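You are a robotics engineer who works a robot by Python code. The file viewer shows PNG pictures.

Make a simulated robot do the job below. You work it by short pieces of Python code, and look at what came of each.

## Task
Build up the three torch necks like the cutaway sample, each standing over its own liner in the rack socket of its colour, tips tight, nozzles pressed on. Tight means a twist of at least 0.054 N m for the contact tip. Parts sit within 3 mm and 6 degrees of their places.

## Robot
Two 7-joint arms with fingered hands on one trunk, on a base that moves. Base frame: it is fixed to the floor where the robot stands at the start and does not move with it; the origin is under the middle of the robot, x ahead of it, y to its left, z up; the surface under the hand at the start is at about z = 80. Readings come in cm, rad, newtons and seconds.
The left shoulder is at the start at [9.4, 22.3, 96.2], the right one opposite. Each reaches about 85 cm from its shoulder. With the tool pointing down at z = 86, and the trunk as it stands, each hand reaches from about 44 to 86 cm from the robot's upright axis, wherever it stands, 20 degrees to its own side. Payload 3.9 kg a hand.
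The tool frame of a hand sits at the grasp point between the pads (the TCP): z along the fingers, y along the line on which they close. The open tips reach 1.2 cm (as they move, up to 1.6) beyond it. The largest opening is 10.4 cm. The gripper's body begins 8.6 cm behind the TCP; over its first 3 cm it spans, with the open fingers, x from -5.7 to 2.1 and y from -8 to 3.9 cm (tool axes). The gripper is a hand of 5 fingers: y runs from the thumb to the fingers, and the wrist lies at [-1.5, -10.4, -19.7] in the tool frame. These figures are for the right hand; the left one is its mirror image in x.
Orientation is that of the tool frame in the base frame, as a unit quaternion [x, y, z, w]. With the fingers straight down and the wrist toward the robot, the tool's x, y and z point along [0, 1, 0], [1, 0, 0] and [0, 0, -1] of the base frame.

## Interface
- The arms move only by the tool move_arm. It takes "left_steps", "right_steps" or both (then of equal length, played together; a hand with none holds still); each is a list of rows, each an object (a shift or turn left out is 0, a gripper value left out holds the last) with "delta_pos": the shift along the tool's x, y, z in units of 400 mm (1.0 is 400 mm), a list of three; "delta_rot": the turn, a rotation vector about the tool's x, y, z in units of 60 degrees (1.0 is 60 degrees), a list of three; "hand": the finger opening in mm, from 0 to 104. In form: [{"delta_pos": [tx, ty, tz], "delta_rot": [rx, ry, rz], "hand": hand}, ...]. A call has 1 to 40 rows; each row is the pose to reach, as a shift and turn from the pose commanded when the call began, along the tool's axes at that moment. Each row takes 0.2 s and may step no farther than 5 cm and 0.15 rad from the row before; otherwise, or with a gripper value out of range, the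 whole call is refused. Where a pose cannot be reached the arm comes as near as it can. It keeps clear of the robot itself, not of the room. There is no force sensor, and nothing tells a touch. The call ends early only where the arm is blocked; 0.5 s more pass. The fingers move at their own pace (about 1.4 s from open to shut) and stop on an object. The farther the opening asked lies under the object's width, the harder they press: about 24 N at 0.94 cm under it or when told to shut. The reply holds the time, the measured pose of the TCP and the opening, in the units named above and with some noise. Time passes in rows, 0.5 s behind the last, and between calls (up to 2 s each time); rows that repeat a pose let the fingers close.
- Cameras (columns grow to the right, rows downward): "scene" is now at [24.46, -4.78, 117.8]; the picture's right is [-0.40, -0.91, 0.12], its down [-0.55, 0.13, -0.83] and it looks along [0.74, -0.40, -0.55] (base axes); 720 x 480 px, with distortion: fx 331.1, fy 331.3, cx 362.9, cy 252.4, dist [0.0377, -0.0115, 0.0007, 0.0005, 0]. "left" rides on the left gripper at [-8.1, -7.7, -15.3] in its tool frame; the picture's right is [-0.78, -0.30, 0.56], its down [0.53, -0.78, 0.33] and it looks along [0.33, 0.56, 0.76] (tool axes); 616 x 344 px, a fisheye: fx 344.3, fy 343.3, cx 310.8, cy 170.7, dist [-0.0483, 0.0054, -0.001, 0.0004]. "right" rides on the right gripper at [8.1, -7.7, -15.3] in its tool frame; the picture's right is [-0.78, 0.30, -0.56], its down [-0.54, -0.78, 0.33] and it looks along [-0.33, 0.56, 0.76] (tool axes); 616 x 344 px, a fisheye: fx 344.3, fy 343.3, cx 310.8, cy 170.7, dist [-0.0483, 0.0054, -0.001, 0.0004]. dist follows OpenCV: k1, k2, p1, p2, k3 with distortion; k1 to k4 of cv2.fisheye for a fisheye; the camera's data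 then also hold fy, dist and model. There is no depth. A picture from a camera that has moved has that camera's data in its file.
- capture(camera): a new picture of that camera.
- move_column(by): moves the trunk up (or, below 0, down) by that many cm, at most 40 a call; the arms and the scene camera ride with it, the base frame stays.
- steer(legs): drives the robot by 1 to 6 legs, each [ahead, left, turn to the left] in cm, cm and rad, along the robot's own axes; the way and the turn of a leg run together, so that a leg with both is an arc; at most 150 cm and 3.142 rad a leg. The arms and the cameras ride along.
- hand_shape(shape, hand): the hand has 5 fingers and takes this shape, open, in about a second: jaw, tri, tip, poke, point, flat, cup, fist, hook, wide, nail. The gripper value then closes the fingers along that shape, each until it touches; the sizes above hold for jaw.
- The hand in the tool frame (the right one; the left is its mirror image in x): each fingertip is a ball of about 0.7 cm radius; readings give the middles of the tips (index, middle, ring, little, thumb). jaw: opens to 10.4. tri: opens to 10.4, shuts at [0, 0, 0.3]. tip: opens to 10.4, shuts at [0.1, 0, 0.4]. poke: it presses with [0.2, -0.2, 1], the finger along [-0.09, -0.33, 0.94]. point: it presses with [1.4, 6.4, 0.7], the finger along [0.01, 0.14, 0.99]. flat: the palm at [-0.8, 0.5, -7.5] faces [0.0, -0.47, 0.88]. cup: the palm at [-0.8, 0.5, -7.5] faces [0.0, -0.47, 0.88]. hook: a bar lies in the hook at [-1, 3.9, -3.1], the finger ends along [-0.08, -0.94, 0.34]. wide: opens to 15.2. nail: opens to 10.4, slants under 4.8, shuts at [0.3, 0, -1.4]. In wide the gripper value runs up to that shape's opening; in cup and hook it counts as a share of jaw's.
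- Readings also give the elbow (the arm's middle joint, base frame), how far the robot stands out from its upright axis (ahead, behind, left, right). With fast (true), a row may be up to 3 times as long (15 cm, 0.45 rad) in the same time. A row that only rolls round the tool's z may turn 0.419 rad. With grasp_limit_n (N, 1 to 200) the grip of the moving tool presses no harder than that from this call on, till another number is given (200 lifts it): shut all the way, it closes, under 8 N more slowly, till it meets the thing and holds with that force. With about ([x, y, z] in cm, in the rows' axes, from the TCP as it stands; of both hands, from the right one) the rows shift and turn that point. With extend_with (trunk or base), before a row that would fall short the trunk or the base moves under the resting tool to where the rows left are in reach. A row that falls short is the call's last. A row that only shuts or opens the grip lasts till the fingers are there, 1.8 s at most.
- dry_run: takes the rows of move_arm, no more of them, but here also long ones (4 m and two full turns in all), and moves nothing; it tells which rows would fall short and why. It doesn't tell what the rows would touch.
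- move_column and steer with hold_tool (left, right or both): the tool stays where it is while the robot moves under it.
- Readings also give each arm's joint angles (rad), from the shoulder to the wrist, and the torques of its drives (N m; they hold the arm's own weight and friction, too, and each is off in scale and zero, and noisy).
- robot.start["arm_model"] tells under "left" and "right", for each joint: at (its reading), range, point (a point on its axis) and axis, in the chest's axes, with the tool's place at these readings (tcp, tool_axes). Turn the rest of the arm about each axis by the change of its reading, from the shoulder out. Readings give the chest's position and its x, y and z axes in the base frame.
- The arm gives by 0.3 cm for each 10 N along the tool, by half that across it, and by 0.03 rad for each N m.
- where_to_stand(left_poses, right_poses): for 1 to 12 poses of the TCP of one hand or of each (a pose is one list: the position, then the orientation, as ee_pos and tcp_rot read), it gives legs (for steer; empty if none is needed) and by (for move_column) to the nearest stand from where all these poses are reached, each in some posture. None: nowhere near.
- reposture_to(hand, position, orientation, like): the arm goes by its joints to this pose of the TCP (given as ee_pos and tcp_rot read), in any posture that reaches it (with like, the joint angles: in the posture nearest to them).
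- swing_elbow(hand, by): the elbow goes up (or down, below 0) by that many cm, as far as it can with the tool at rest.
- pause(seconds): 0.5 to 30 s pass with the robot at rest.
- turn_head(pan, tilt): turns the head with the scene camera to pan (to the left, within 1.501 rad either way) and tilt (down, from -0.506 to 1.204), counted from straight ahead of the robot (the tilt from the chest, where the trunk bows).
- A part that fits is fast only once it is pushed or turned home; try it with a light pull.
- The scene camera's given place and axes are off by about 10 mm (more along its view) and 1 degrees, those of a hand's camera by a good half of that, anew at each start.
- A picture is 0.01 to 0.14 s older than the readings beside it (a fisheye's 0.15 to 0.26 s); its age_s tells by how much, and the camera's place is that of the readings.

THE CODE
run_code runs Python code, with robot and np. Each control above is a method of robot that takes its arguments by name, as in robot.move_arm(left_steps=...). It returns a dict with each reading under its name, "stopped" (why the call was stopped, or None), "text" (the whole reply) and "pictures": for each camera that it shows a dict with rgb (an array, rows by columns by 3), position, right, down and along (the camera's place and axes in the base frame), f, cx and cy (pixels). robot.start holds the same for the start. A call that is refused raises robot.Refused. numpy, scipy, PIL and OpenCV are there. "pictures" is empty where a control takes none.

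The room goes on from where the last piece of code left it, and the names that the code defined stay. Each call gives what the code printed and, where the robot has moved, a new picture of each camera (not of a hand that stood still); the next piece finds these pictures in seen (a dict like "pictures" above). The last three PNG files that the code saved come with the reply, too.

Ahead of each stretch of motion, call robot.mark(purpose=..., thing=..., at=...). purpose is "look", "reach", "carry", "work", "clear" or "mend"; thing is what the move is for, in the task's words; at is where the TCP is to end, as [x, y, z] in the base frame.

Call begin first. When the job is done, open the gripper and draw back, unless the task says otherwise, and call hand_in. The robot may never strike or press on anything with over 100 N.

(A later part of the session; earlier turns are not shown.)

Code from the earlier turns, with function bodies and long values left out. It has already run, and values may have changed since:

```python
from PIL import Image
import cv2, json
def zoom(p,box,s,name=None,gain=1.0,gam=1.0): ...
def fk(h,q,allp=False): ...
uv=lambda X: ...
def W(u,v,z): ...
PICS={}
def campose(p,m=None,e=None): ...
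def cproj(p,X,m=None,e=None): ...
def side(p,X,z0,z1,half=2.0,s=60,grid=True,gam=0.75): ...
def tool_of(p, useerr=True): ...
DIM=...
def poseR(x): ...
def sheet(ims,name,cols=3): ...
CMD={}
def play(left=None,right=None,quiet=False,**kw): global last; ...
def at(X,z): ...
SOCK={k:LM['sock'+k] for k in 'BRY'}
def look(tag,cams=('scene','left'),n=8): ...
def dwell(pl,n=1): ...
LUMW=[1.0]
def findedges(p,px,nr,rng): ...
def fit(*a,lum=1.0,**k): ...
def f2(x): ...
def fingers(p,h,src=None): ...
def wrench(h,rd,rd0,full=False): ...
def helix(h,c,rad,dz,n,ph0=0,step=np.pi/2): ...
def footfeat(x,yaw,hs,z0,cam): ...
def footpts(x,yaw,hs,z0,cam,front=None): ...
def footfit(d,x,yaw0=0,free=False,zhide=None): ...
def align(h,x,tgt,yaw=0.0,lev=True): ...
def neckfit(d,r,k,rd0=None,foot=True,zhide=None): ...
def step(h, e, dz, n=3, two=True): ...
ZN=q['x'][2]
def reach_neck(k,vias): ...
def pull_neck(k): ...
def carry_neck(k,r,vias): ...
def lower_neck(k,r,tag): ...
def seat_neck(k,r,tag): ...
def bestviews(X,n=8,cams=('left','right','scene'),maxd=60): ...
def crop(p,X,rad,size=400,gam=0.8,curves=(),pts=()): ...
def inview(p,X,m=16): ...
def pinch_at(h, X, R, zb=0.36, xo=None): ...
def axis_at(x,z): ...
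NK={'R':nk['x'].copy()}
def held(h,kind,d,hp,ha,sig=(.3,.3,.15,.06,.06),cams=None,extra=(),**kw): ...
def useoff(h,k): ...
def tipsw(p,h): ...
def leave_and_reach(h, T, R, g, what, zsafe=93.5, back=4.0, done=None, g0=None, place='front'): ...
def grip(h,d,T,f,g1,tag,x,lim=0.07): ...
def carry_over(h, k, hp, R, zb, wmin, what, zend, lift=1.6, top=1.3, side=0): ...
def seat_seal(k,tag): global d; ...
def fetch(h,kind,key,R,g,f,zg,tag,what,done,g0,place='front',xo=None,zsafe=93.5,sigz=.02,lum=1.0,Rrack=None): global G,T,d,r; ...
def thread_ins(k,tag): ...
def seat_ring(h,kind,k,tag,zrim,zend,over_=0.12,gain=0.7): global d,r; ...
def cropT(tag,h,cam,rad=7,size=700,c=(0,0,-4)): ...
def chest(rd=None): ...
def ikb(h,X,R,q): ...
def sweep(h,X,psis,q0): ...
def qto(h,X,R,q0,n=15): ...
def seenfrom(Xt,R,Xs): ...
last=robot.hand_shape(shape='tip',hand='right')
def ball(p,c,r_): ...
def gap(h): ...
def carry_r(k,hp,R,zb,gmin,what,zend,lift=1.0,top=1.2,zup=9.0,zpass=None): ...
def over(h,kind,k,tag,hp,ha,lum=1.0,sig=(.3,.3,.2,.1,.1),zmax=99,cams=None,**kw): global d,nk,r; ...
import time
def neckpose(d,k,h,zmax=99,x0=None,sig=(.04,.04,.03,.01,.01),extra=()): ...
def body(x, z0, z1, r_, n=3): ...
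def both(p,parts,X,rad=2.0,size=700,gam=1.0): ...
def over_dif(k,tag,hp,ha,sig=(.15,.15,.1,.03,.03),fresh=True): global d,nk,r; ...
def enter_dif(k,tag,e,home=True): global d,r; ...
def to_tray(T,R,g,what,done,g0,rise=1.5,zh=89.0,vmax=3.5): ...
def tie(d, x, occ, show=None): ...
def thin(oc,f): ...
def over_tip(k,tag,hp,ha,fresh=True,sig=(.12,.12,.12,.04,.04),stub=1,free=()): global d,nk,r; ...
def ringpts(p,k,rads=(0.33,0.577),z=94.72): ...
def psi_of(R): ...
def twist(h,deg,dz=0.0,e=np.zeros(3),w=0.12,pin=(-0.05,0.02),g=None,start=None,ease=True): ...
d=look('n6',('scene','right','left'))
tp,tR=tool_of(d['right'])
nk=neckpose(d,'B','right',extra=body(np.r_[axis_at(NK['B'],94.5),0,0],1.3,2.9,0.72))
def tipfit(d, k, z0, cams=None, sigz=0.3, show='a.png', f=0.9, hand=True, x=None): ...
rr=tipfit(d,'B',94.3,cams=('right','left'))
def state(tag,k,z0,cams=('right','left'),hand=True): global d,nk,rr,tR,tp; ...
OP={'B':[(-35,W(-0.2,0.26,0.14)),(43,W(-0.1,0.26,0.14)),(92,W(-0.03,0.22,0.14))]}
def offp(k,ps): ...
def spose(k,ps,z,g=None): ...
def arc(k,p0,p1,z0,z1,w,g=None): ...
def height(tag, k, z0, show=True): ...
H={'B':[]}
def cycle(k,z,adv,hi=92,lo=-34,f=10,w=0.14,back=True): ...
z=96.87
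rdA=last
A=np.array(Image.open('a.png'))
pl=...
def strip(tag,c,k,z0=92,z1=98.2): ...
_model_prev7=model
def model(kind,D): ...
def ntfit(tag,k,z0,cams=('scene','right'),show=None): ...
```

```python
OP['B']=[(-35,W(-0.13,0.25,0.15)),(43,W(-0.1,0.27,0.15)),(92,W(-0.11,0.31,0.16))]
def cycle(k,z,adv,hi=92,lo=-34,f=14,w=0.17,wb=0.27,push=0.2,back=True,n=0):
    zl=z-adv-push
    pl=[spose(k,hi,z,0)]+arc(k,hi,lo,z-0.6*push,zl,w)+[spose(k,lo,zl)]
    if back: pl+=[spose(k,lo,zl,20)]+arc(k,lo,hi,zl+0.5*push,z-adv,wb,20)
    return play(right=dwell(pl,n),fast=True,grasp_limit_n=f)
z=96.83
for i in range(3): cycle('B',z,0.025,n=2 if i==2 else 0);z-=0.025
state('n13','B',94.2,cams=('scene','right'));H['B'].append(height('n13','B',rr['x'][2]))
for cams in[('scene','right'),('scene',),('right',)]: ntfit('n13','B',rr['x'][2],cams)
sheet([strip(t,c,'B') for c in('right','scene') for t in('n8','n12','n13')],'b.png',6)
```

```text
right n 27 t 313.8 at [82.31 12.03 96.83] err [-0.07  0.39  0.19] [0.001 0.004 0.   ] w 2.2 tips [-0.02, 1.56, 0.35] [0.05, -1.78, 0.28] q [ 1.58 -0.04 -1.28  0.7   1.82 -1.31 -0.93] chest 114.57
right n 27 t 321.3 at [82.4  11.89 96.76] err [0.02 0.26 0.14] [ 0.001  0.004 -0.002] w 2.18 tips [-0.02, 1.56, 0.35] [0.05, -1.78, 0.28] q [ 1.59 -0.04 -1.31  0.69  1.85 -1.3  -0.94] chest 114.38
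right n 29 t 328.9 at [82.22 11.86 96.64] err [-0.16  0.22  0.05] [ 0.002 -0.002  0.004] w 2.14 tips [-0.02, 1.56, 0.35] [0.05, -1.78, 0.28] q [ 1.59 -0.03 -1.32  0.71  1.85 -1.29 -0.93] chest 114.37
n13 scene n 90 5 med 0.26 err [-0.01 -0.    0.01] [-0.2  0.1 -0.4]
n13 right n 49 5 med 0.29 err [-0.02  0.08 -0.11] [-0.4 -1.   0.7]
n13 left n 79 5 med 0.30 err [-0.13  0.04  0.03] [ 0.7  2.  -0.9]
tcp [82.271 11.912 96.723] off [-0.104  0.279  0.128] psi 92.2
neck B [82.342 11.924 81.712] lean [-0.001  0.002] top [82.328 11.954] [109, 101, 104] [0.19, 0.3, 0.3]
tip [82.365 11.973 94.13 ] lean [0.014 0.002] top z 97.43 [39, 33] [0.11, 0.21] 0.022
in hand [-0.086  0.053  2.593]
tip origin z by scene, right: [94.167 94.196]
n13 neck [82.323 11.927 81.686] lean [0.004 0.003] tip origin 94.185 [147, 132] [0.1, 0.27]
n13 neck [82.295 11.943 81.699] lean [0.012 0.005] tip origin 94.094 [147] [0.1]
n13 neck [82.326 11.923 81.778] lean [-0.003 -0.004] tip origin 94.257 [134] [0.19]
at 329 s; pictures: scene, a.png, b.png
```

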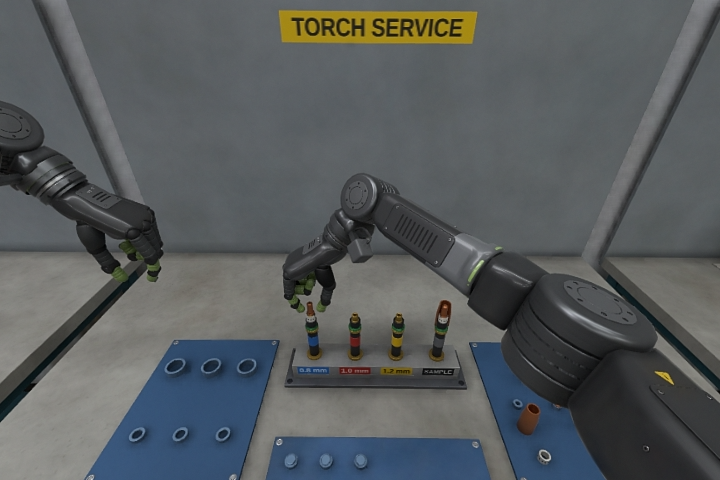

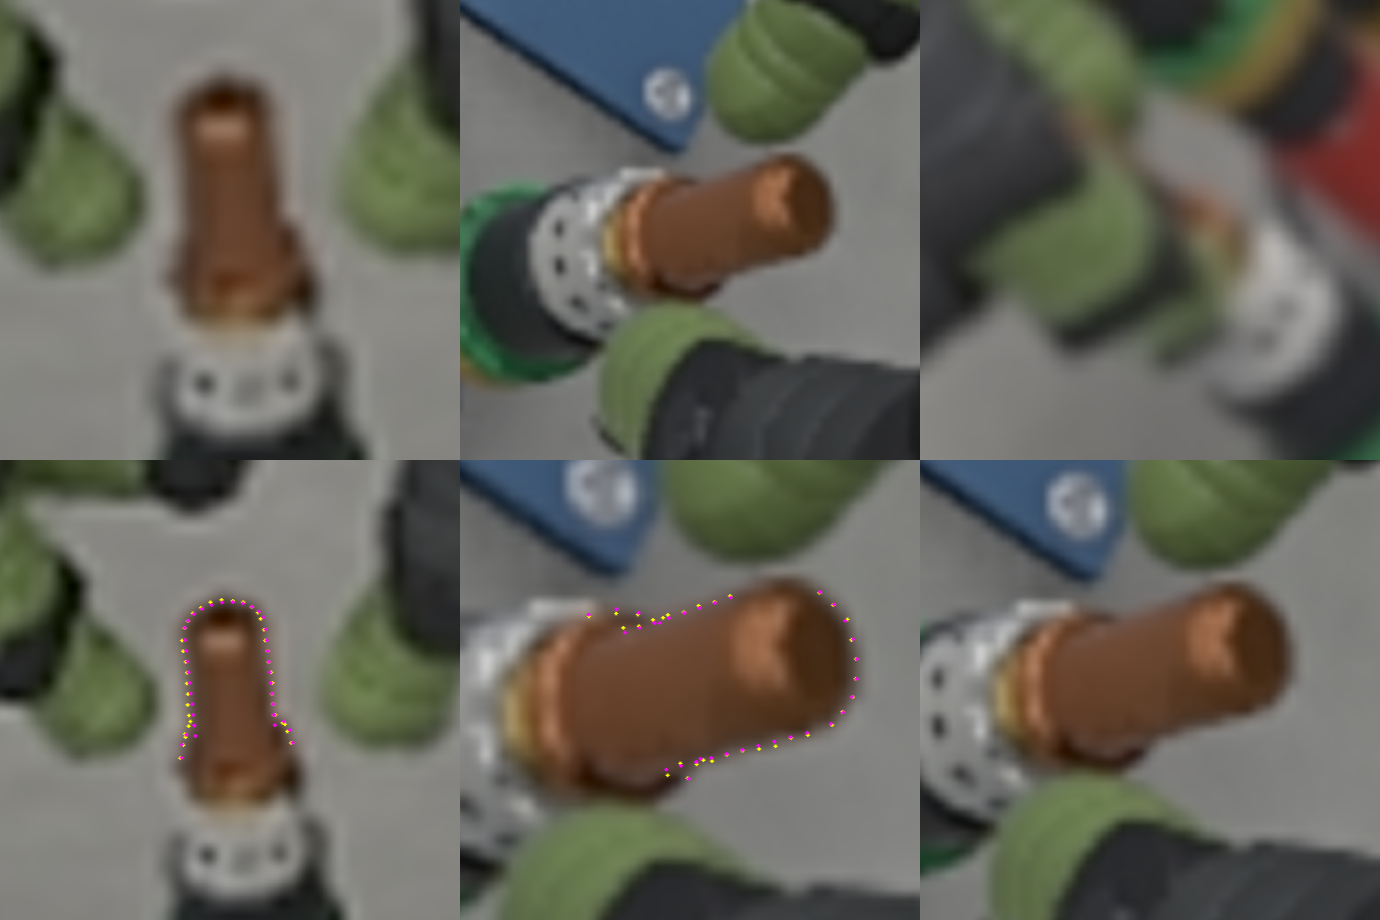

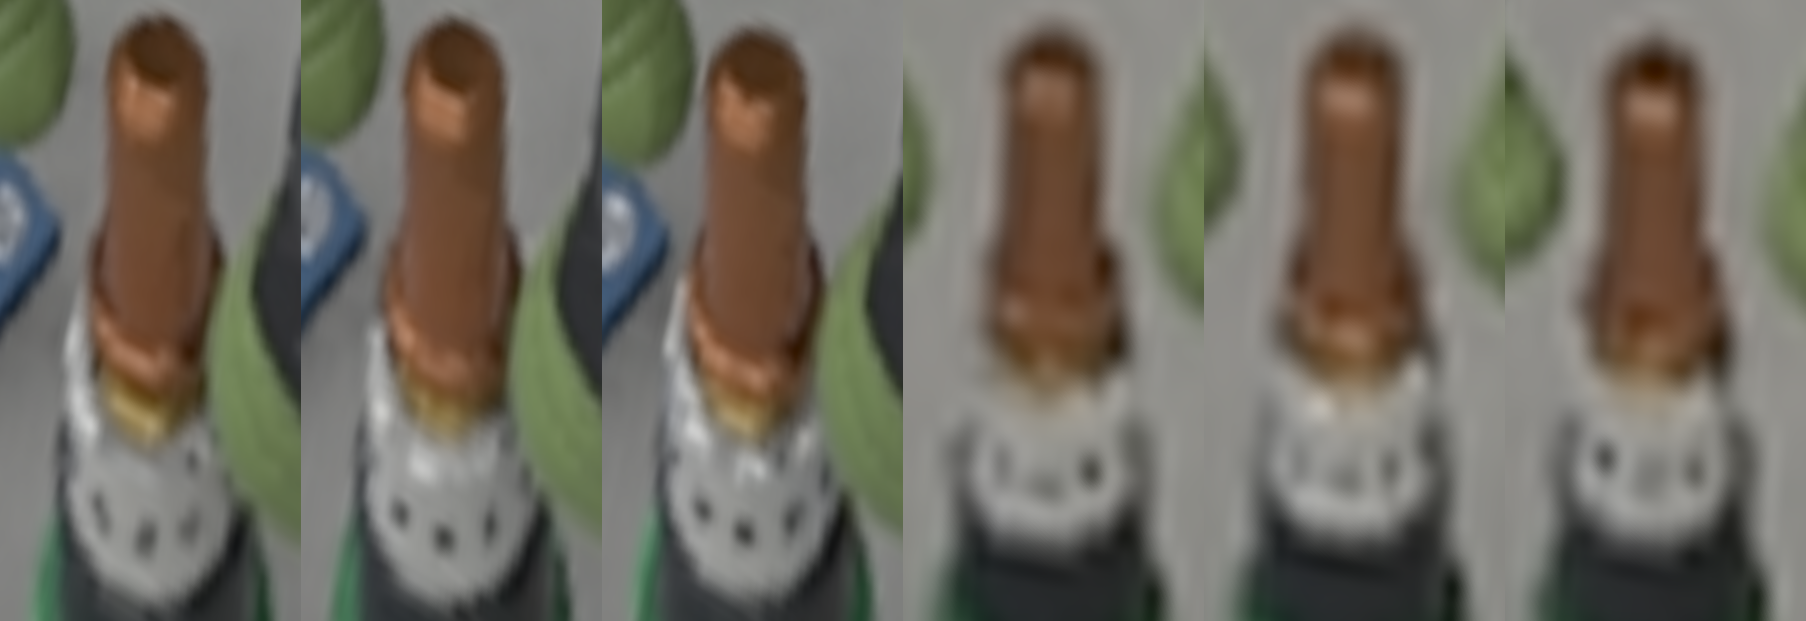

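```python
def quick(tag,k,z0):
    global d,nk,tp,tR
    d=look(tag,('scene','right'));tp,tR=tool_of(d['right']);print('tcp',uv(tp),'off',uv(tp-CMD['right'][0]));a=ntfit(tag,k,z0);nk=a;return a['D']['zt']+ZN
zt=94.185
for j in range(2):
    for i in range(3): cycle('B',z,0.034,n=2 if i==2 else 0);z-=0.034
    zt=quick('n14'+str(j),'B',zt-0.1)
sheet([strip(t,c,'B') for c in('right','scene') for t in('n13','n140','n141')],'b.png',6)
```

```text
right n 27 t 336.6 at [82.24 11.87 96.67] err [-0.14  0.23  0.11] [0.    0.    0.005] w 2.15 tips [-0.02, 1.56, 0.35] [-0.01, -1.74, 0.2] q [ 1.58 -0.03 -1.29  0.7   1.83 -1.3  -0.93] chest 114.37
right n 27 t 344.1 at [82.45 11.89 96.77] err [0.08 0.26 0.24] [ 0.002  0.002 -0.002] w 2.02 tips [-0.02, 1.56, 0.35] [0.04, -1.85, 0.31] q [ 1.59 -0.03 -1.32  0.69  1.86 -1.29 -0.94] chest 114.39
right n 29 t 352.0 at [82.47 11.89 96.79] err [0.09 0.26 0.3 ] [-0.     0.002  0.005] w 2.01 tips [-0.02, 1.56, 0.35] [-0.04, -1.83, 0.26] q [ 1.59 -0.04 -1.32  0.69  1.86 -1.29 -0.94] chest 114.4
n140 scene n 88 5 med 0.25 err [-0.01 -0.03  0.01] [-0.1  0.  -0.5]
n140 right n 50 5 med 0.27 err [ 0.07 -0.08  0.04] [-0.4 -2.9 -0.4]
tcp [82.353 11.887 96.786] off [-0.022  0.254  0.293]
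n140 neck [82.325 11.931 81.699] lean [0.005 0.003] tip origin 94.077 [147, 133] [0.11, 0.21]
right n 27 t 358.9 at [82.26 11.78 96.7 ] err [-0.11  0.15  0.24] [ 0.003 -0.003  0.002] w 1.95 tips [-0.02, 1.56, 0.35] [0.03, -1.77, 0.31] q [ 1.58 -0.03 -1.3   0.7   1.83 -1.29 -0.93] chest 114.64
right n 27 t 365.8 at [82.33 11.83 96.55] err [-0.05  0.2   0.13] [-0.002 -0.     0.002] w 2.13 tips [-0.02, 1.56, 0.35] [0.03, -1.77, 0.31] q [ 1.58 -0.04 -1.31  0.7   1.84 -1.29 -0.94] chest 114.66
right n 29 t 374.0 at [82.36 11.89 96.57] err [-0.02  0.25  0.18] [0.003 0.003 0.005] w 2.07 tips [-0.02, 1.56, 0.35] [0.03, -1.77, 0.31] q [ 1.59 -0.03 -1.32  0.69  1.87 -1.29 -0.94] chest 114.37
n141 scene n 89 5 med 0.27 err [-0.01  0.03  0.01] [-0.7  0.2 -0.1]
n141 right n 48 5 med 0.26 err [ 0.08  0.14 -0.06] [-0.2 -1.2 -2.8]
tcp [82.266 11.944 96.588] off [-0.109  0.311  0.197]
n141 neck [82.313 11.948 81.702] lean [0.002 0.002] tip origin 94.015 [146, 133] [0.11, 0.21]
at 374 s; pictures: scene, b.png
```

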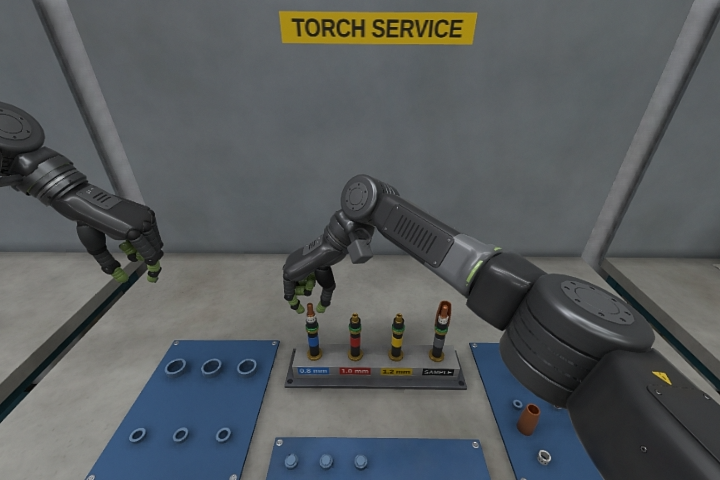

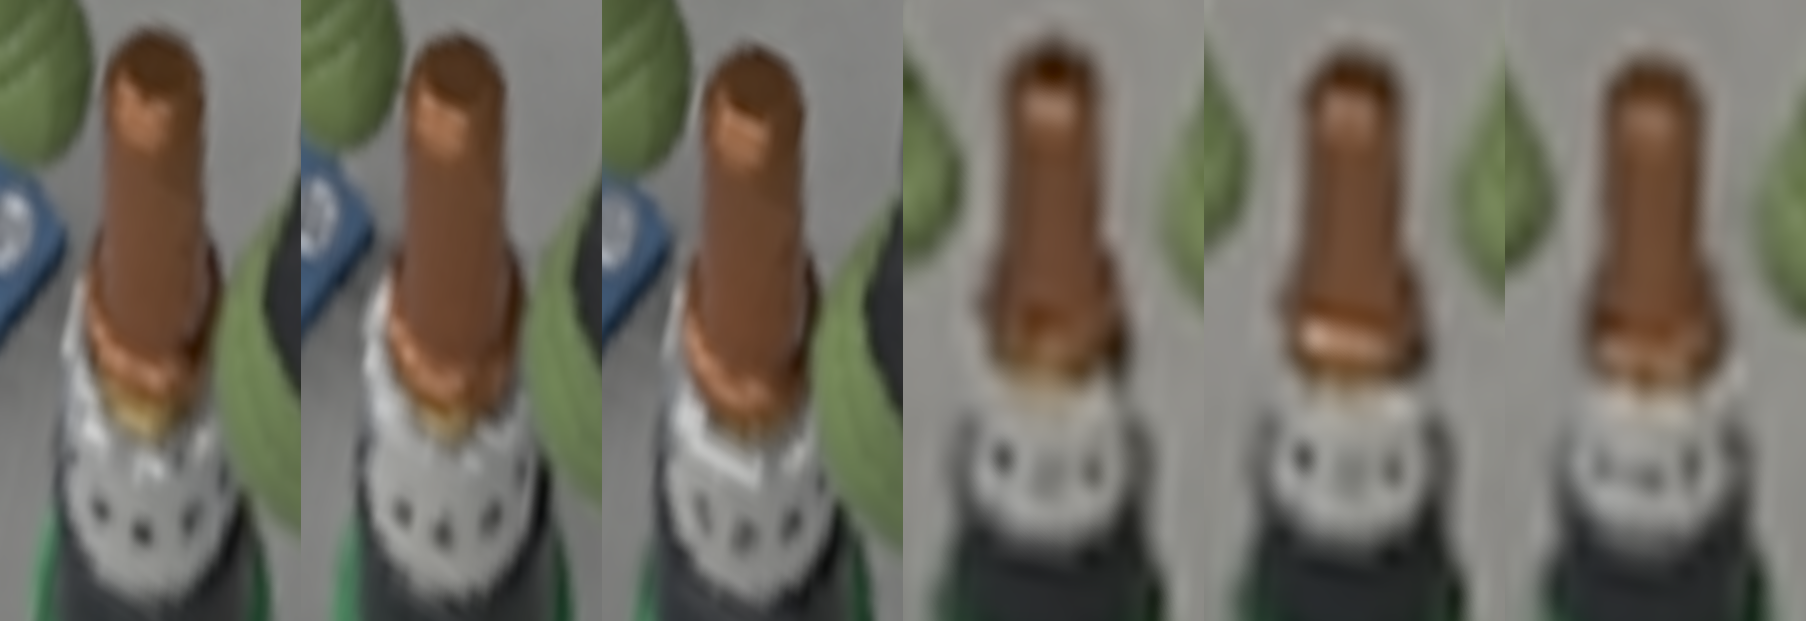

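```python
for i in range(3): cycle('B',z,0.03);z-=0.03
cycle('B',z,0.03,back=False,n=1);z-=0.03
def endlook(tag,k,z0):
    global d,nk,tp,tR
    d=look(tag,('scene','right','left'));tp,tR=tool_of(d['right']);a=ntfit(tag,k,z0,cams=('scene','right','left'));nk=a
    print('tcp',uv(tp),'tips',last['right_fingertips'][0],last['right_fingertips'][4],'tq',last['right_joint torques'])
    return cv2.resize(zoom(d['right'],(270,195,350,275),7,gam=0.8),(460,460))
E=[cv2.resize(zoom(PICS['n10']['right'],(270,195,350,275),7,gam=0.8),(460,460))]
E.append(endlook('n15','B',zt-0.12));sheet(E,'a.png',2)
NK['S']=np.r_[at(SOCK['S'],ZN),0,0]
for t in('n1','m1'): a=ntfit(t,'S',93.8,show='b.png')
```

```text
right n 27 t 381.2 at [82.28 11.92 96.46] err [-0.1   0.28  0.1 ] [0.001 0.006 0.   ] w 1.71 tips [-0.02, 1.56, 0.35] [0.04, -1.72, 0.39] q [ 1.58 -0.04 -1.3   0.69  1.84 -1.3  -0.94] chest 114.65
right n 27 t 388.4 at [82.19 11.9  96.4 ] err [-0.19  0.27  0.07] [-0.001  0.004  0.007] w 1.84 tips [-0.02, 1.56, 0.35] [-0.03, -1.77, 0.32] q [ 1.58 -0.04 -1.32  0.69  1.86 -1.29 -0.94] chest 114.39
right n 27 t 395.7 at [82.19 11.94 96.39] err [-0.18  0.31  0.09] [0.003 0.003 0.002] w 2.09 tips [-0.02, 1.56, 0.35] [-0.03, -1.77, 0.32] q [ 1.57 -0.04 -1.29  0.69  1.82 -1.3  -0.94] chest 114.49
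right n 17 t 400.4 at [82.3  12.34 96.36] err [-0.19  0.6   0.28] [-0.003 -0.003 -0.002] w 0.0 tips [0.22, -0.01, 0.29] [-0.25, -0.59, 0.21] q [ 1.71 -0.23 -1.61  0.92  1.02 -1.67  1.72] chest 114.38
n15 scene n 67 4 med 0.24 err [ 0.   -0.01  0.01] [-0.1  0.2 -0.2]
n15 right n 12 2 med 0.50 err [-0.02  0.06 -0.09] [ 1.5 -0.9  1.3]
n15 left n 78 5 med 0.27 err [-0.06 -0.14  0.12] [-0.  -0.1 -1.9]
n15 neck [82.337 12.051 81.736] lean [ 0.005 -0.044] tip origin 93.337 [119, 104, 95] [0.1, 0.26, 0.41]
tcp [82.385 12.328 96.317] tips [0.22, -0.01, 0.29] [-0.25, -0.59, 0.21] tq [16.57, 3.08, 3.84, 0.13, -0.94, -1.39, -0.14]
n1 neck [ 82.312 -12.043  81.703] lean [ 0.001 -0.001] tip origin 93.869 [141, 86] [0.11, 0.22]
m1 neck [ 82.316 -12.053  81.711] lean [0.001 0.   ] tip origin 93.893 [141, 139] [0.11, 0.19]
at 400 s; pictures: scene, right, a.png, b.png
```

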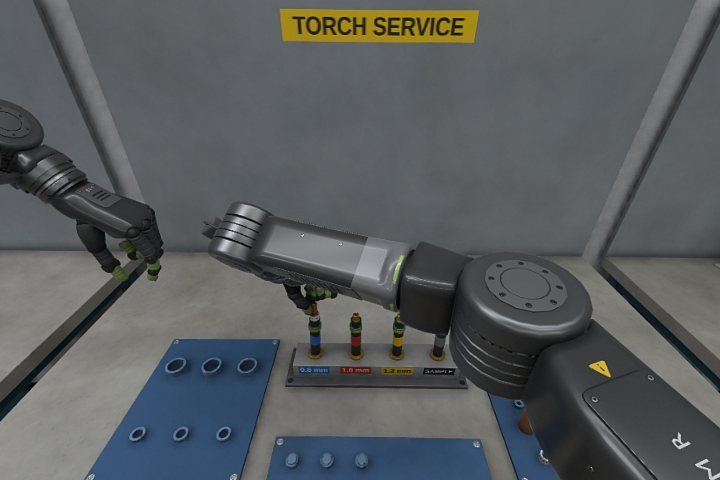

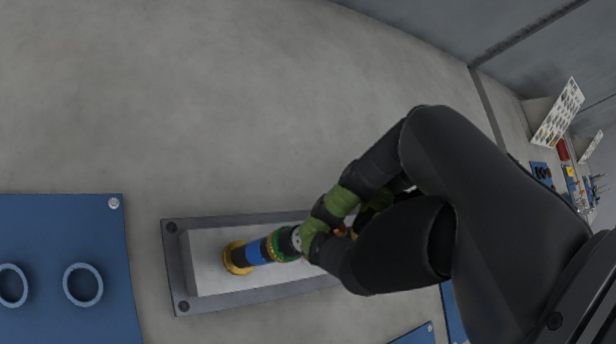

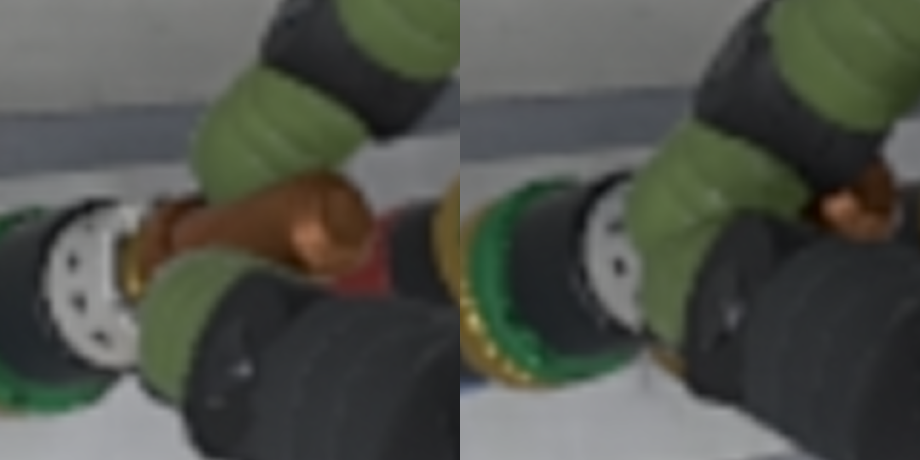

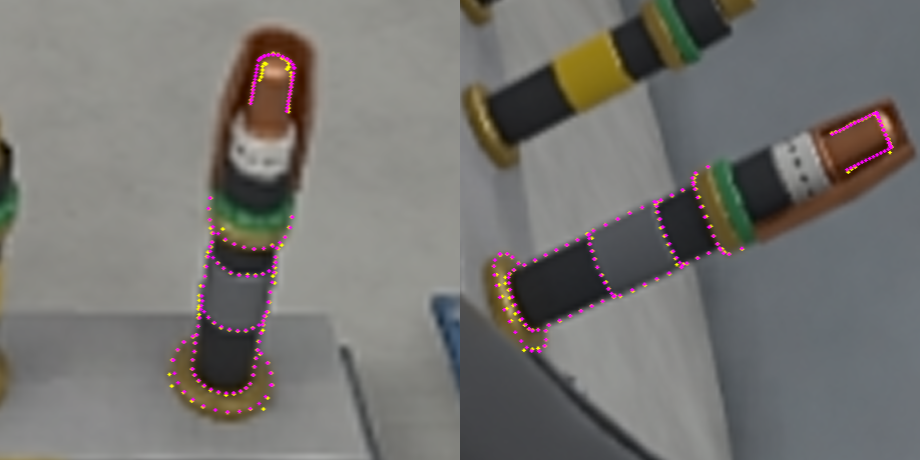

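```python
robot.mark(purpose="mend",thing="contact tip of the blue neck: free the pinch that slid off it",at=list(at(SOCK['B'],96.5)))
zl=z-0.2
play(right=dwell([spose('B',-34,zl,21),spose('B',-34,zl+0.1)]+arc('B',-34,92,zl+0.1,z,0.22,21),2),fast=True)
state('n16','B',93.9,cams=('scene','right'));zt=ntfit('n16','B',93.9)['D']['zt']+ZN
sheet([strip(t,c,'B') for c in('right','scene') for t in('n141','n16')]+[strip('n1','scene','S'),strip('n1','right','S')],'b.png',6)
```

```text
right n 15 t 404.5 at [82.2  11.92 96.28] err [-0.17  0.28  0.01] [0.005 0.005 0.   ] w 2.2 tips [0.08, 1.82, 0.37] [-0.01, -1.83, 0.26] q [ 1.57 -0.04 -1.29  0.7   1.83 -1.3  -0.93] chest 114.57
n16 scene n 88 5 med 0.27 err [-0.   -0.    0.01] [-0.4  0.3 -0.4]
n16 right n 47 5 med 0.28 err [0.06 0.01 0.09] [ 1.2 -2.1  0.6]
n16 left n 79 5 med 0.29 err [-0.04 -0.06  0.03] [ 1.   0.1 -0.2]
tcp [82.25  11.933 96.499] off [-0.125  0.301  0.228] psi 92.1
neck B [82.332 11.95  81.716] lean [-0.002 -0.   ] top [82.302 11.945] [108, 99, 99] [0.2, 0.29, 0.3]
tip [82.331 11.961 93.94 ] lean [0.002 0.007] top z 97.24 [39, 36] [0.11, 0.25] 0.022
in hand [-0.088  0.009  2.558]
n16 neck [82.326 11.947 81.689] lean [-0.001  0.001] tip origin 93.990 [147, 140] [0.2, 0.29]
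at 404 s; pictures: scene, right, a.png, b.png
```

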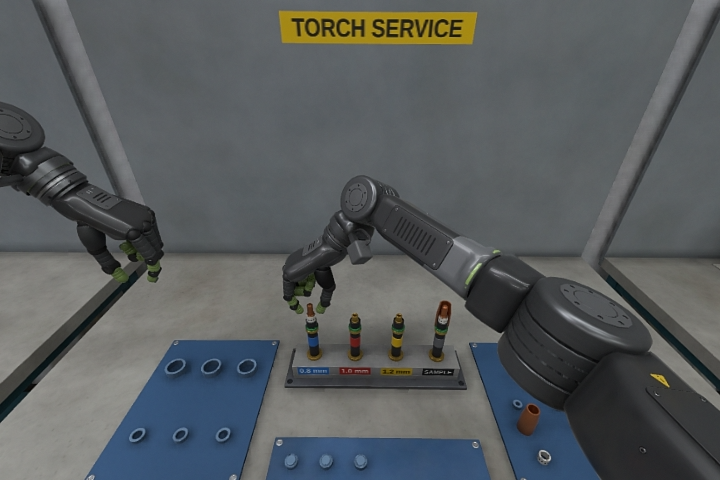

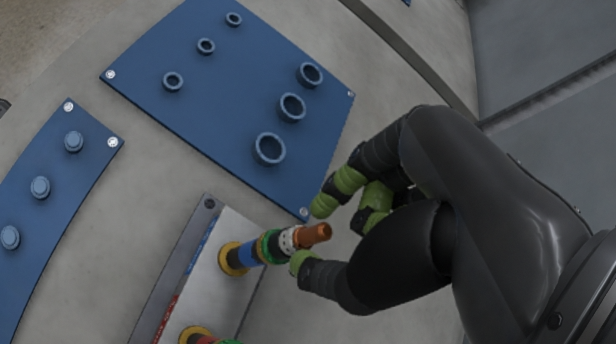

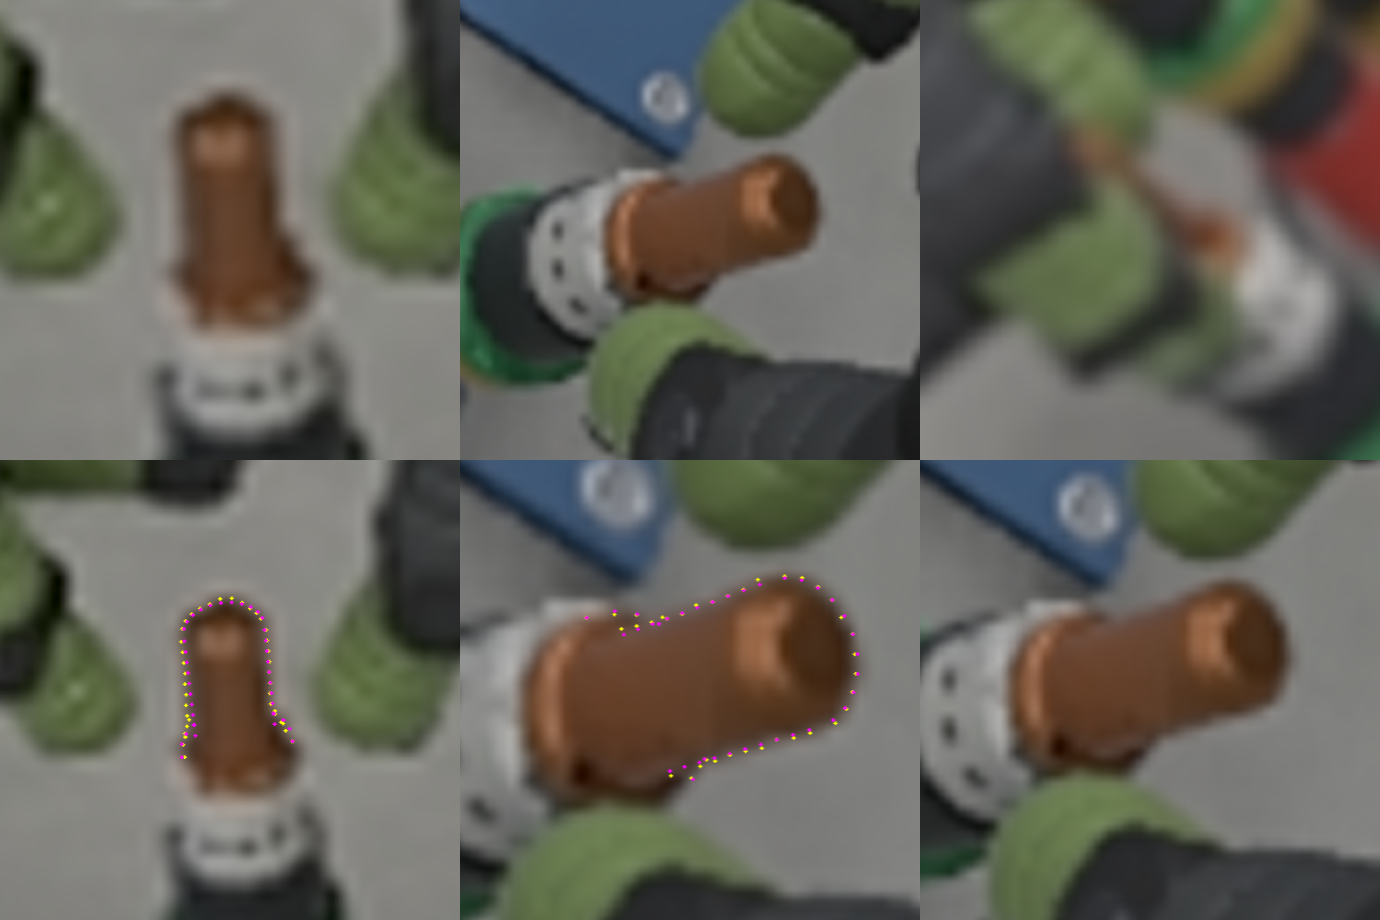

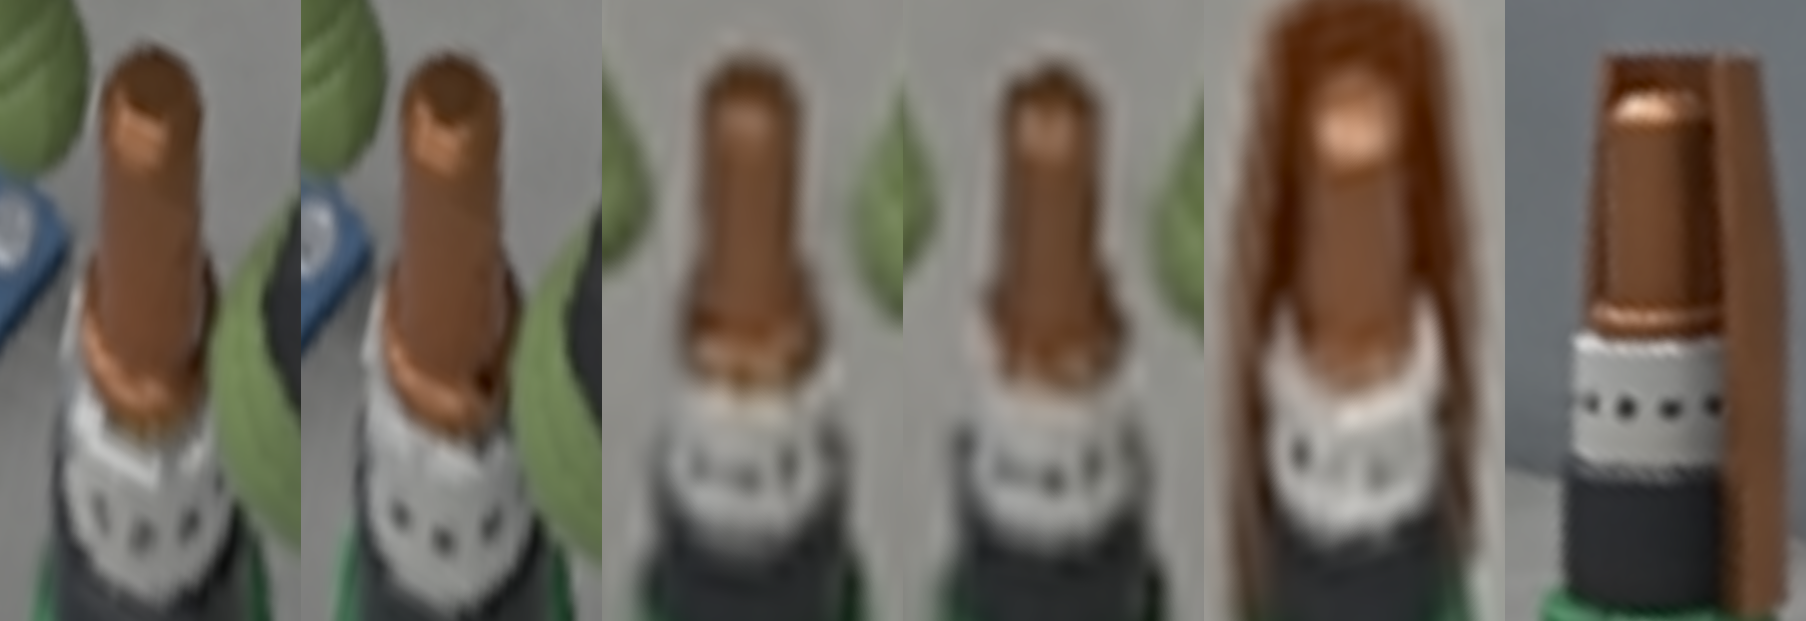

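```python
t0=time.time();RD=[robot.capture(camera='right') for i in range(20)];print(time.time()-t0,RD[0].keys())
TQ=np.array([x['right_joint torques'] for x in RD if 'right_joint torques' in x]);print(TQ.mean(0) if len(TQ) else None,TQ.std(0) if len(TQ) else None)
print([x.get('right_fingertips') for x in RD[:3]],[x.get('time_s') for x in RD[:3]])
print(wrench('right',PICS['n15']['right']['rd'],PICS['n10']['right']['rd'],True))
print(wrench('right',PICS['n11']['right']['rd'],PICS['n10']['right']['rd'],True))
for t in['n8','n9','n12','n13','n140','n141','n16']: print(t,PICS[t]['right']['rd']['right_joint torques'])
```

```text
11.185889482498169 dict_keys(['stopped', 'text', 'taken', 'pictures'])
None None
[None, None, None] [None, None, None]
(array([-1.41 , -5.518,  3.209]), array([ -7.343, -12.877,   3.563]), array([ 1.521, -1.109,  0.987]), array([0.248, 1.172, 0.177, 0.561, 0.045, 0.037, 0.017]))
(array([0.815, 0.195, 5.146]), array([-0.89 , -2.458,  5.582]), array([ 0.564, -0.267,  0.38 ]), array([ 0.138,  0.558,  0.194,  0.112,  0.03 ,  0.034, -0.035]))
n8 [18.55, -1.39, 5.09, 2.78, 0.55, 0.43, 0.02]
n9 [18.07, -1.16, 4.91, 2.37, 0.43, 0.59, 0.04]
n12 [18.11, -1.11, 4.68, 2.48, 0.43, 0.53, 0.06]
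n13 [18.63, -1.48, 4.91, 2.34, 0.44, 0.58, 0.06]
n140 [18.32, -1.24, 4.81, 2.59, 0.44, 0.56, 0.05]
n141 [18.55, -1.29, 4.83, 2.67, 0.44, 0.58, 0.04]
n16 [17.87, -0.66, 4.55, 2.84, 0.42, 0.58, 0.06]
at 404 s; pictures: none, as the robot has not moved
```

```python
p_,R_,pts,axs=fk('right',last['right_joint angles'],True)
for i in(4,5,6): print(i,'axis',R_.T@axs[i],'point',R_.T@(pts[i]-p_))
def wristM(rd,h='right'):
    # moment at the wrist centre in tool axes, from the three wrist drives
    p_,R_,pts,axs=fk(h,rd[h+'_joint angles'],True);A=axs[4:]@R_;return np.linalg.solve(A,np.array(rd[h+'_joint torques'][4:]))
a7=R_.T@axs[6];w7=R_.T@(pts[6]-p_);print('axis 7 passes the pinch at',w7+a7*((np.array([0,0,0.35])-w7)@a7))
rh=np.array([1.5,10.4,20.05]);rh/=np.linalg.norm(rh)
for t in['m0','m1','m2','m3','m4','m5a','m5b','n1','n2','n3','n4','n5','n6','n7','n8','n9','n10','n11','n12','n13','n140','n141','n15','n16']:
    rd=PICS[t]['right']['rd'];M=wristM(rd);print(t,rd['right_joint torques'][4:],M,'along %.3f'%(M@rh),'q7',rd['right_joint angles'][6])
x=robot.dry_run(right_steps=[{}]);print(x.keys())
```

```text
4 axis [-0.774  0.62  -0.129] point [ 14.419 -23.192 -17.081]
5 axis [-0.595 -0.642  0.484] point [ -1.491 -10.45  -19.721]
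6 axis [0.    0.602 0.799] point [ -1.497  -7.136 -15.335]
axis 7 passes the pinch at [-1.496  2.987 -1.9  ]
m0 [0.62, 0.39, -0.01] [-0.733 -0.076  0.045] along -0.044 q7 -1.133
m1 [0.27, 0.22, -0.01] [-0.319 -0.118  0.077] along -0.008 q7 -1.302
m2 [0.28, 0.39, -0.07] [-0.371 -0.285  0.127] along -0.043 q7 -1.306
m3 [0.45, 0.52, 0.02] [-0.686 -0.041  0.056] along -0.015 q7 -0.812
m4 [0.46, 0.55, -0.03] [-0.722 -0.08   0.023] along -0.064 q7 -0.819
m5a [0.45, 0.59, 0.03] [-0.735 -0.082  0.099] along 0.002 q7 -0.826
m5b [0.26, 0.31, -0.05] [-0.421 -0.058 -0.019] along -0.071 q7 -0.829
n1 [0.56, 0.19, 0.05] [-0.592  0.006  0.058] along 0.015 q7 -1.295
n2 [0.7, 0.28, 0.01] [-0.764 -0.053  0.052] along -0.029 q7 -1.293
n3 [0.69, 0.25, 0.02] [-0.74  -0.008  0.031] along -0.025 q7 -1.26
n4 [0.46, 0.55, 0.03] [-0.719 -0.036  0.065] along -0.007 q7 -0.799
n5 [0.12, 0.15, -0.07] [-0.207 -0.048 -0.051] along -0.081 q7 -0.801
n6 [-0.31, 0.89, -0.01] [-0.953  0.013 -0.022] along -0.077 q7 0.391
n7 [-0.54, -0.15, -0.04] [-0.543 -0.15   0.063] along -0.049 q7 1.557
n8 [0.55, 0.43, 0.02] [-0.707  0.015  0.014] along -0.028 q7 -0.913
n9 [0.43, 0.59, 0.04] [-0.704 -0.141  0.156] along 0.027 q7 -0.922
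n10 [-0.47, -0.17, -0.02] [-0.494 -0.09   0.042] along -0.036 q7 1.721
n11 [-1.12, -0.04, 0.02] [-1.118  0.105 -0.054] along -0.074 q7 1.71
n12 [0.43, 0.53, 0.06] [-0.66  -0.103  0.153] along 0.044 q7 -0.939
n13 [0.44, 0.58, 0.06] [-0.7   -0.126  0.17 ] along 0.046 q7 -0.932
n140 [0.44, 0.56, 0.05] [-0.689 -0.121  0.153] along 0.035 q7 -0.937
n141 [0.44, 0.58, 0.04] [-0.703 -0.14   0.156] along 0.027 q7 -0.941
n15 [-0.94, -1.39, -0.14] [-1.161 -1.064  0.627] along -0.011 q7 1.724
n16 [0.42, 0.58, 0.06] [-0.682 -0.137  0.178] along 0.050 q7 -0.934
dict_keys(['stopped', 'text', 'every row is in reach', 'right fingertips at the last pose, as now bent (base frame)', 'pictures'])
at 404 s; pictures: scene
```

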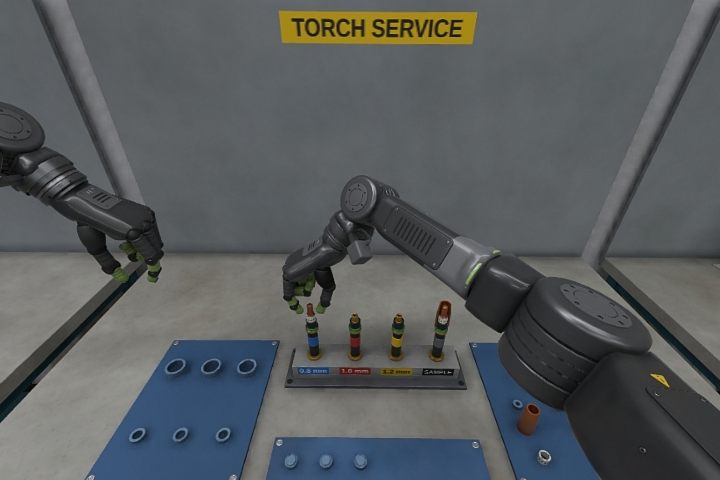

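```python
def ballfit(dd,c0,r0,dirn,cams=('scene','right'),span=1.35,skip=(),sigr=0.03):
    # silhouette of a fingertip's end; dirn: the way the finger points
    x=np.r_[c0,r0];ims=[]
    def pts(x,p):
        t,R=campose(p);a=(x[:3]-t)/np.linalg.norm(x[:3]-t);e=dirn-(dirn@a)*a;e/=np.linalg.norm(e);b=np.cross(a,e);an=np.linspace(-span,span,21)
        n=np.cos(an)[:,None]*e+np.sin(an)[:,None]*b;q=cproj(p,x[:3]+x[3]*n);q2=cproj(p,x[:3]+(x[3]+.01)*n);nr=q2-q;return q,nr/np.linalg.norm(nr,axis=1)[:,None]
    LUMW[0]=0.4
    for rng in(3,2,1.5):
        M=[]
        for c in cams: q,nr=pts(x,dd[c]);e,st=findedges(dd[c],q,nr,rng);M.append((e,nr,st>4))
        f=lambda x:np.concatenate([(((pts(x,dd[c])[0]-e)*nr).sum(1)/0.3)[ok] for c,(e,nr,ok) in zip(cams,M)]+[(x-np.r_[c0,r0])/np.array([.2,.2,.2,sigr])])
        for it in range(5):
            r_=f(x);J=np.stack([(f(x+1e-4*np.eye(4)[k])-r_)/1e-4 for k in range(4)],1);w=1/(1+(r_/1.5)**2);w[-4:]=1;x=x-np.linalg.solve(J.T@(J*w[:,None]),J.T@(w*r_))
    LUMW[0]=1.0
    return x,[crop(dd[c],x[:3],1.6,300,pts=[(e[ok],(255,255,0)),(pts(x,dd[c])[0],(255,0,255))]) for c,(e,nr,ok) in zip(cams,M)]
ims=[]
for t in['n16','n141','n12','n4']:
    dd=PICS[t];tp_,tR_=tool_of(dd['right']);tw=tipsw(dd['right'],'right')
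    a,i1=ballfit(dd,tw[0],0.7,tR_@np.array([0,-0.55,0.83]));b,i2=ballfit(dd,tw[1],0.8,tR_@np.array([0,0.5,0.87]));ims+=i1+i2
    print(t,'index',(a[:3]-tp_)@tR_,round(a[3],2),'thumb',(b[:3]-tp_)@tR_,round(b[3],2),'read',dd['right']['rd']['right_fingertips'][0],dd['right']['rd']['right_fingertips'][4])
sheet(ims,'a.png',4)
```

```text
n16 index [-0.082  1.889  0.616] 0.67 thumb [-0.082 -1.801  0.429] 0.8 read [0.08, 1.82, 0.37] [-0.01, -1.83, 0.26]
n141 index [-0.057  1.783  0.544] 0.71 thumb [-0.025 -1.817  0.331] 0.79 read [-0.02, 1.56, 0.35] [0.03, -1.77, 0.31]
n12 index [0.044 1.751 0.446] 0.66 thumb [ 0.072 -1.913  0.24 ] 0.8 read [-0.06, 1.85, 0.38] [0.05, -1.78, 0.28]
n4 index [0.116 0.983 0.604] 0.66 thumb [ 0.061 -1.107  0.273] 0.79 read [0.16, 0.92, 0.38] [0.07, -1.05, 0.31]
at 404 s; pictures: a.png
```

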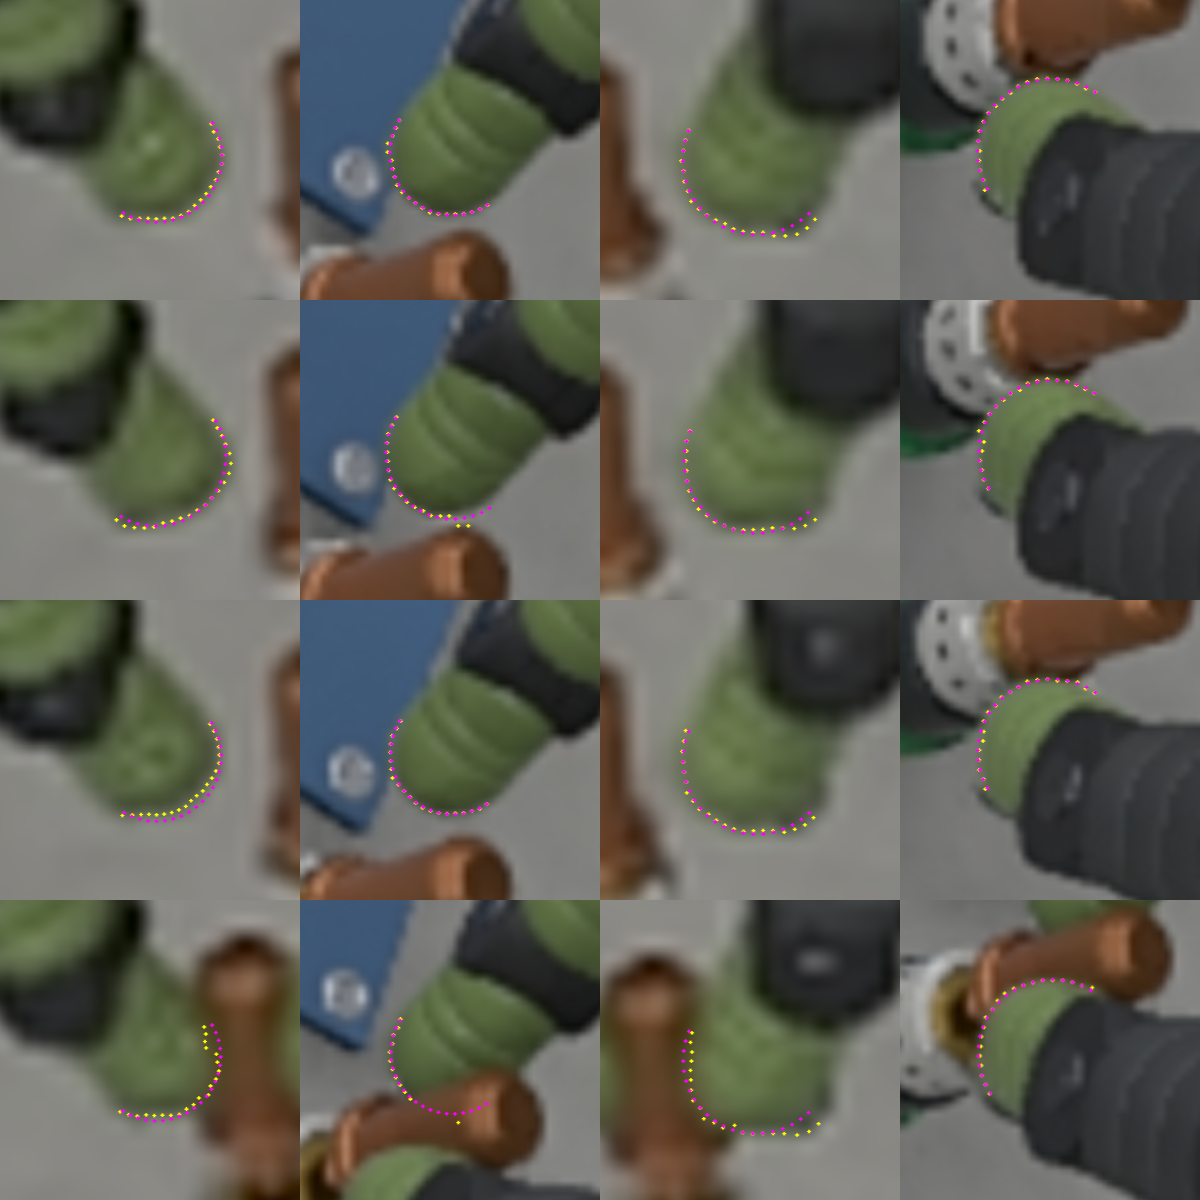

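```python
robot.mark(purpose="work",thing="tighten the contact tip of the blue neck",at=list(at(SOCK['B'],96.6)))
PIN=np.array([0.03,0.0,0]);NK['B']=np.r_[W(82.32,11.95,81.71),0,0];OP['B'][2]=(92,W(-0.12,0.29,0.18))
def along(rd=None): M=wristM(rd or last);return M@rh,M
zg=96.55
play(right=[spose('B',92,zg),spose('B',92,zg,0),spose('B',92,zg)],grasp_limit_n=200)
def probe(tag,k):
    global d,nk,tp,tR
    d=look(tag,('scene','right'));tp,tR=tool_of(d['right']);nk=neckpose(d,k,'right');a,M=along()
    t_=(axis_at(nk['x'],96.1)-tp)@tR
    print(tag,'psi %.1f'%psi_of(tR),'along %.3f'%a,M,'tip in hand',t_[:2],'tips',last['right_fingertips'][0],last['right_fingertips'][4])
    return cv2.resize(zoom(d['right'],(275,195,345,275),6,gam=0.8),(420,480))
E=[probe('o0','B')];ps=92
for i,dp in enumerate((6,12)):
    play(right=dwell(arc('B',ps,ps-dp,zg,zg,0.07),2),quiet=True);ps-=dp;E.append(probe('o%d'%(i+1),'B'))
    if gap('right')<1.4: break
sheet(E,'a.png',3)
```

```text
right n 3 t 406.3 at [82.41 12.04 96.47] err [-0.06  0.38  0.1 ] [ 0.005  0.005 -0.002] w 0.43 tips [0.25, 0.75, 0.33] [0.03, -1.13, 0.32] q [ 1.6  -0.04 -1.35  0.68  1.89 -1.28 -0.95] chest 114.54
o0 scene n 89 5 med 0.25 err [ 0.   -0.01  0.01] [-0.3  0.1 -0.2]
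o0 right n 49 4 med 0.29 err [-0.03  0.   -0.02] [-0.8 -0.1 -0.6]
neck B [82.308 11.932 81.698] lean [ 0.001 -0.004] top [82.327 11.881] [107, 101] [0.19, 0.3]
o0 psi 91.9 along -0.061 [-0.814 -0.019  0.002] tip in hand [ 0.062 -0.099] tips [0.25, 0.75, 0.33] [0.03, -1.13, 0.32]
o1 scene n 89 5 med 0.26 err [-0.   -0.01  0.01] [-0.3  0.2 -0.3]
o1 right n 48 5 med 0.29 err [-0.05  0.02 -0.02] [-1.1 -0.9  0.8]
neck B [82.334 11.952 81.701] lean [-0.003 -0.005] top [82.294 11.89 ] [107, 102] [0.2, 0.29]
o1 psi 86.2 along -0.096 [-0.895  0.016 -0.05 ] tip in hand [ 0.055 -0.108] tips [0.25, 0.75, 0.33] [-0.09, -1.12, 0.21]
o2 scene n 94 5 med 0.27 err [-0.    0.    0.01] [-0.3  0.3 -0.4]
o2 right n 50 5 med 0.28 err [ 0.04 -0.04 -0.02] [-0.6 -1.8 -1. ]
neck B [82.328 11.958 81.72 ] lean [-0.001 -0.009] top [82.312 11.838] [108, 101] [0.1, 0.28]
o2 psi 74.2 along -0.060 [-0.718 -0.046  0.01 ] tip in hand [ 0.058 -0.083] tips [0.15, 0.78, 0.36] [-0.05, -1.07, 0.33]
at 409 s; pictures: scene, right, a.png
```

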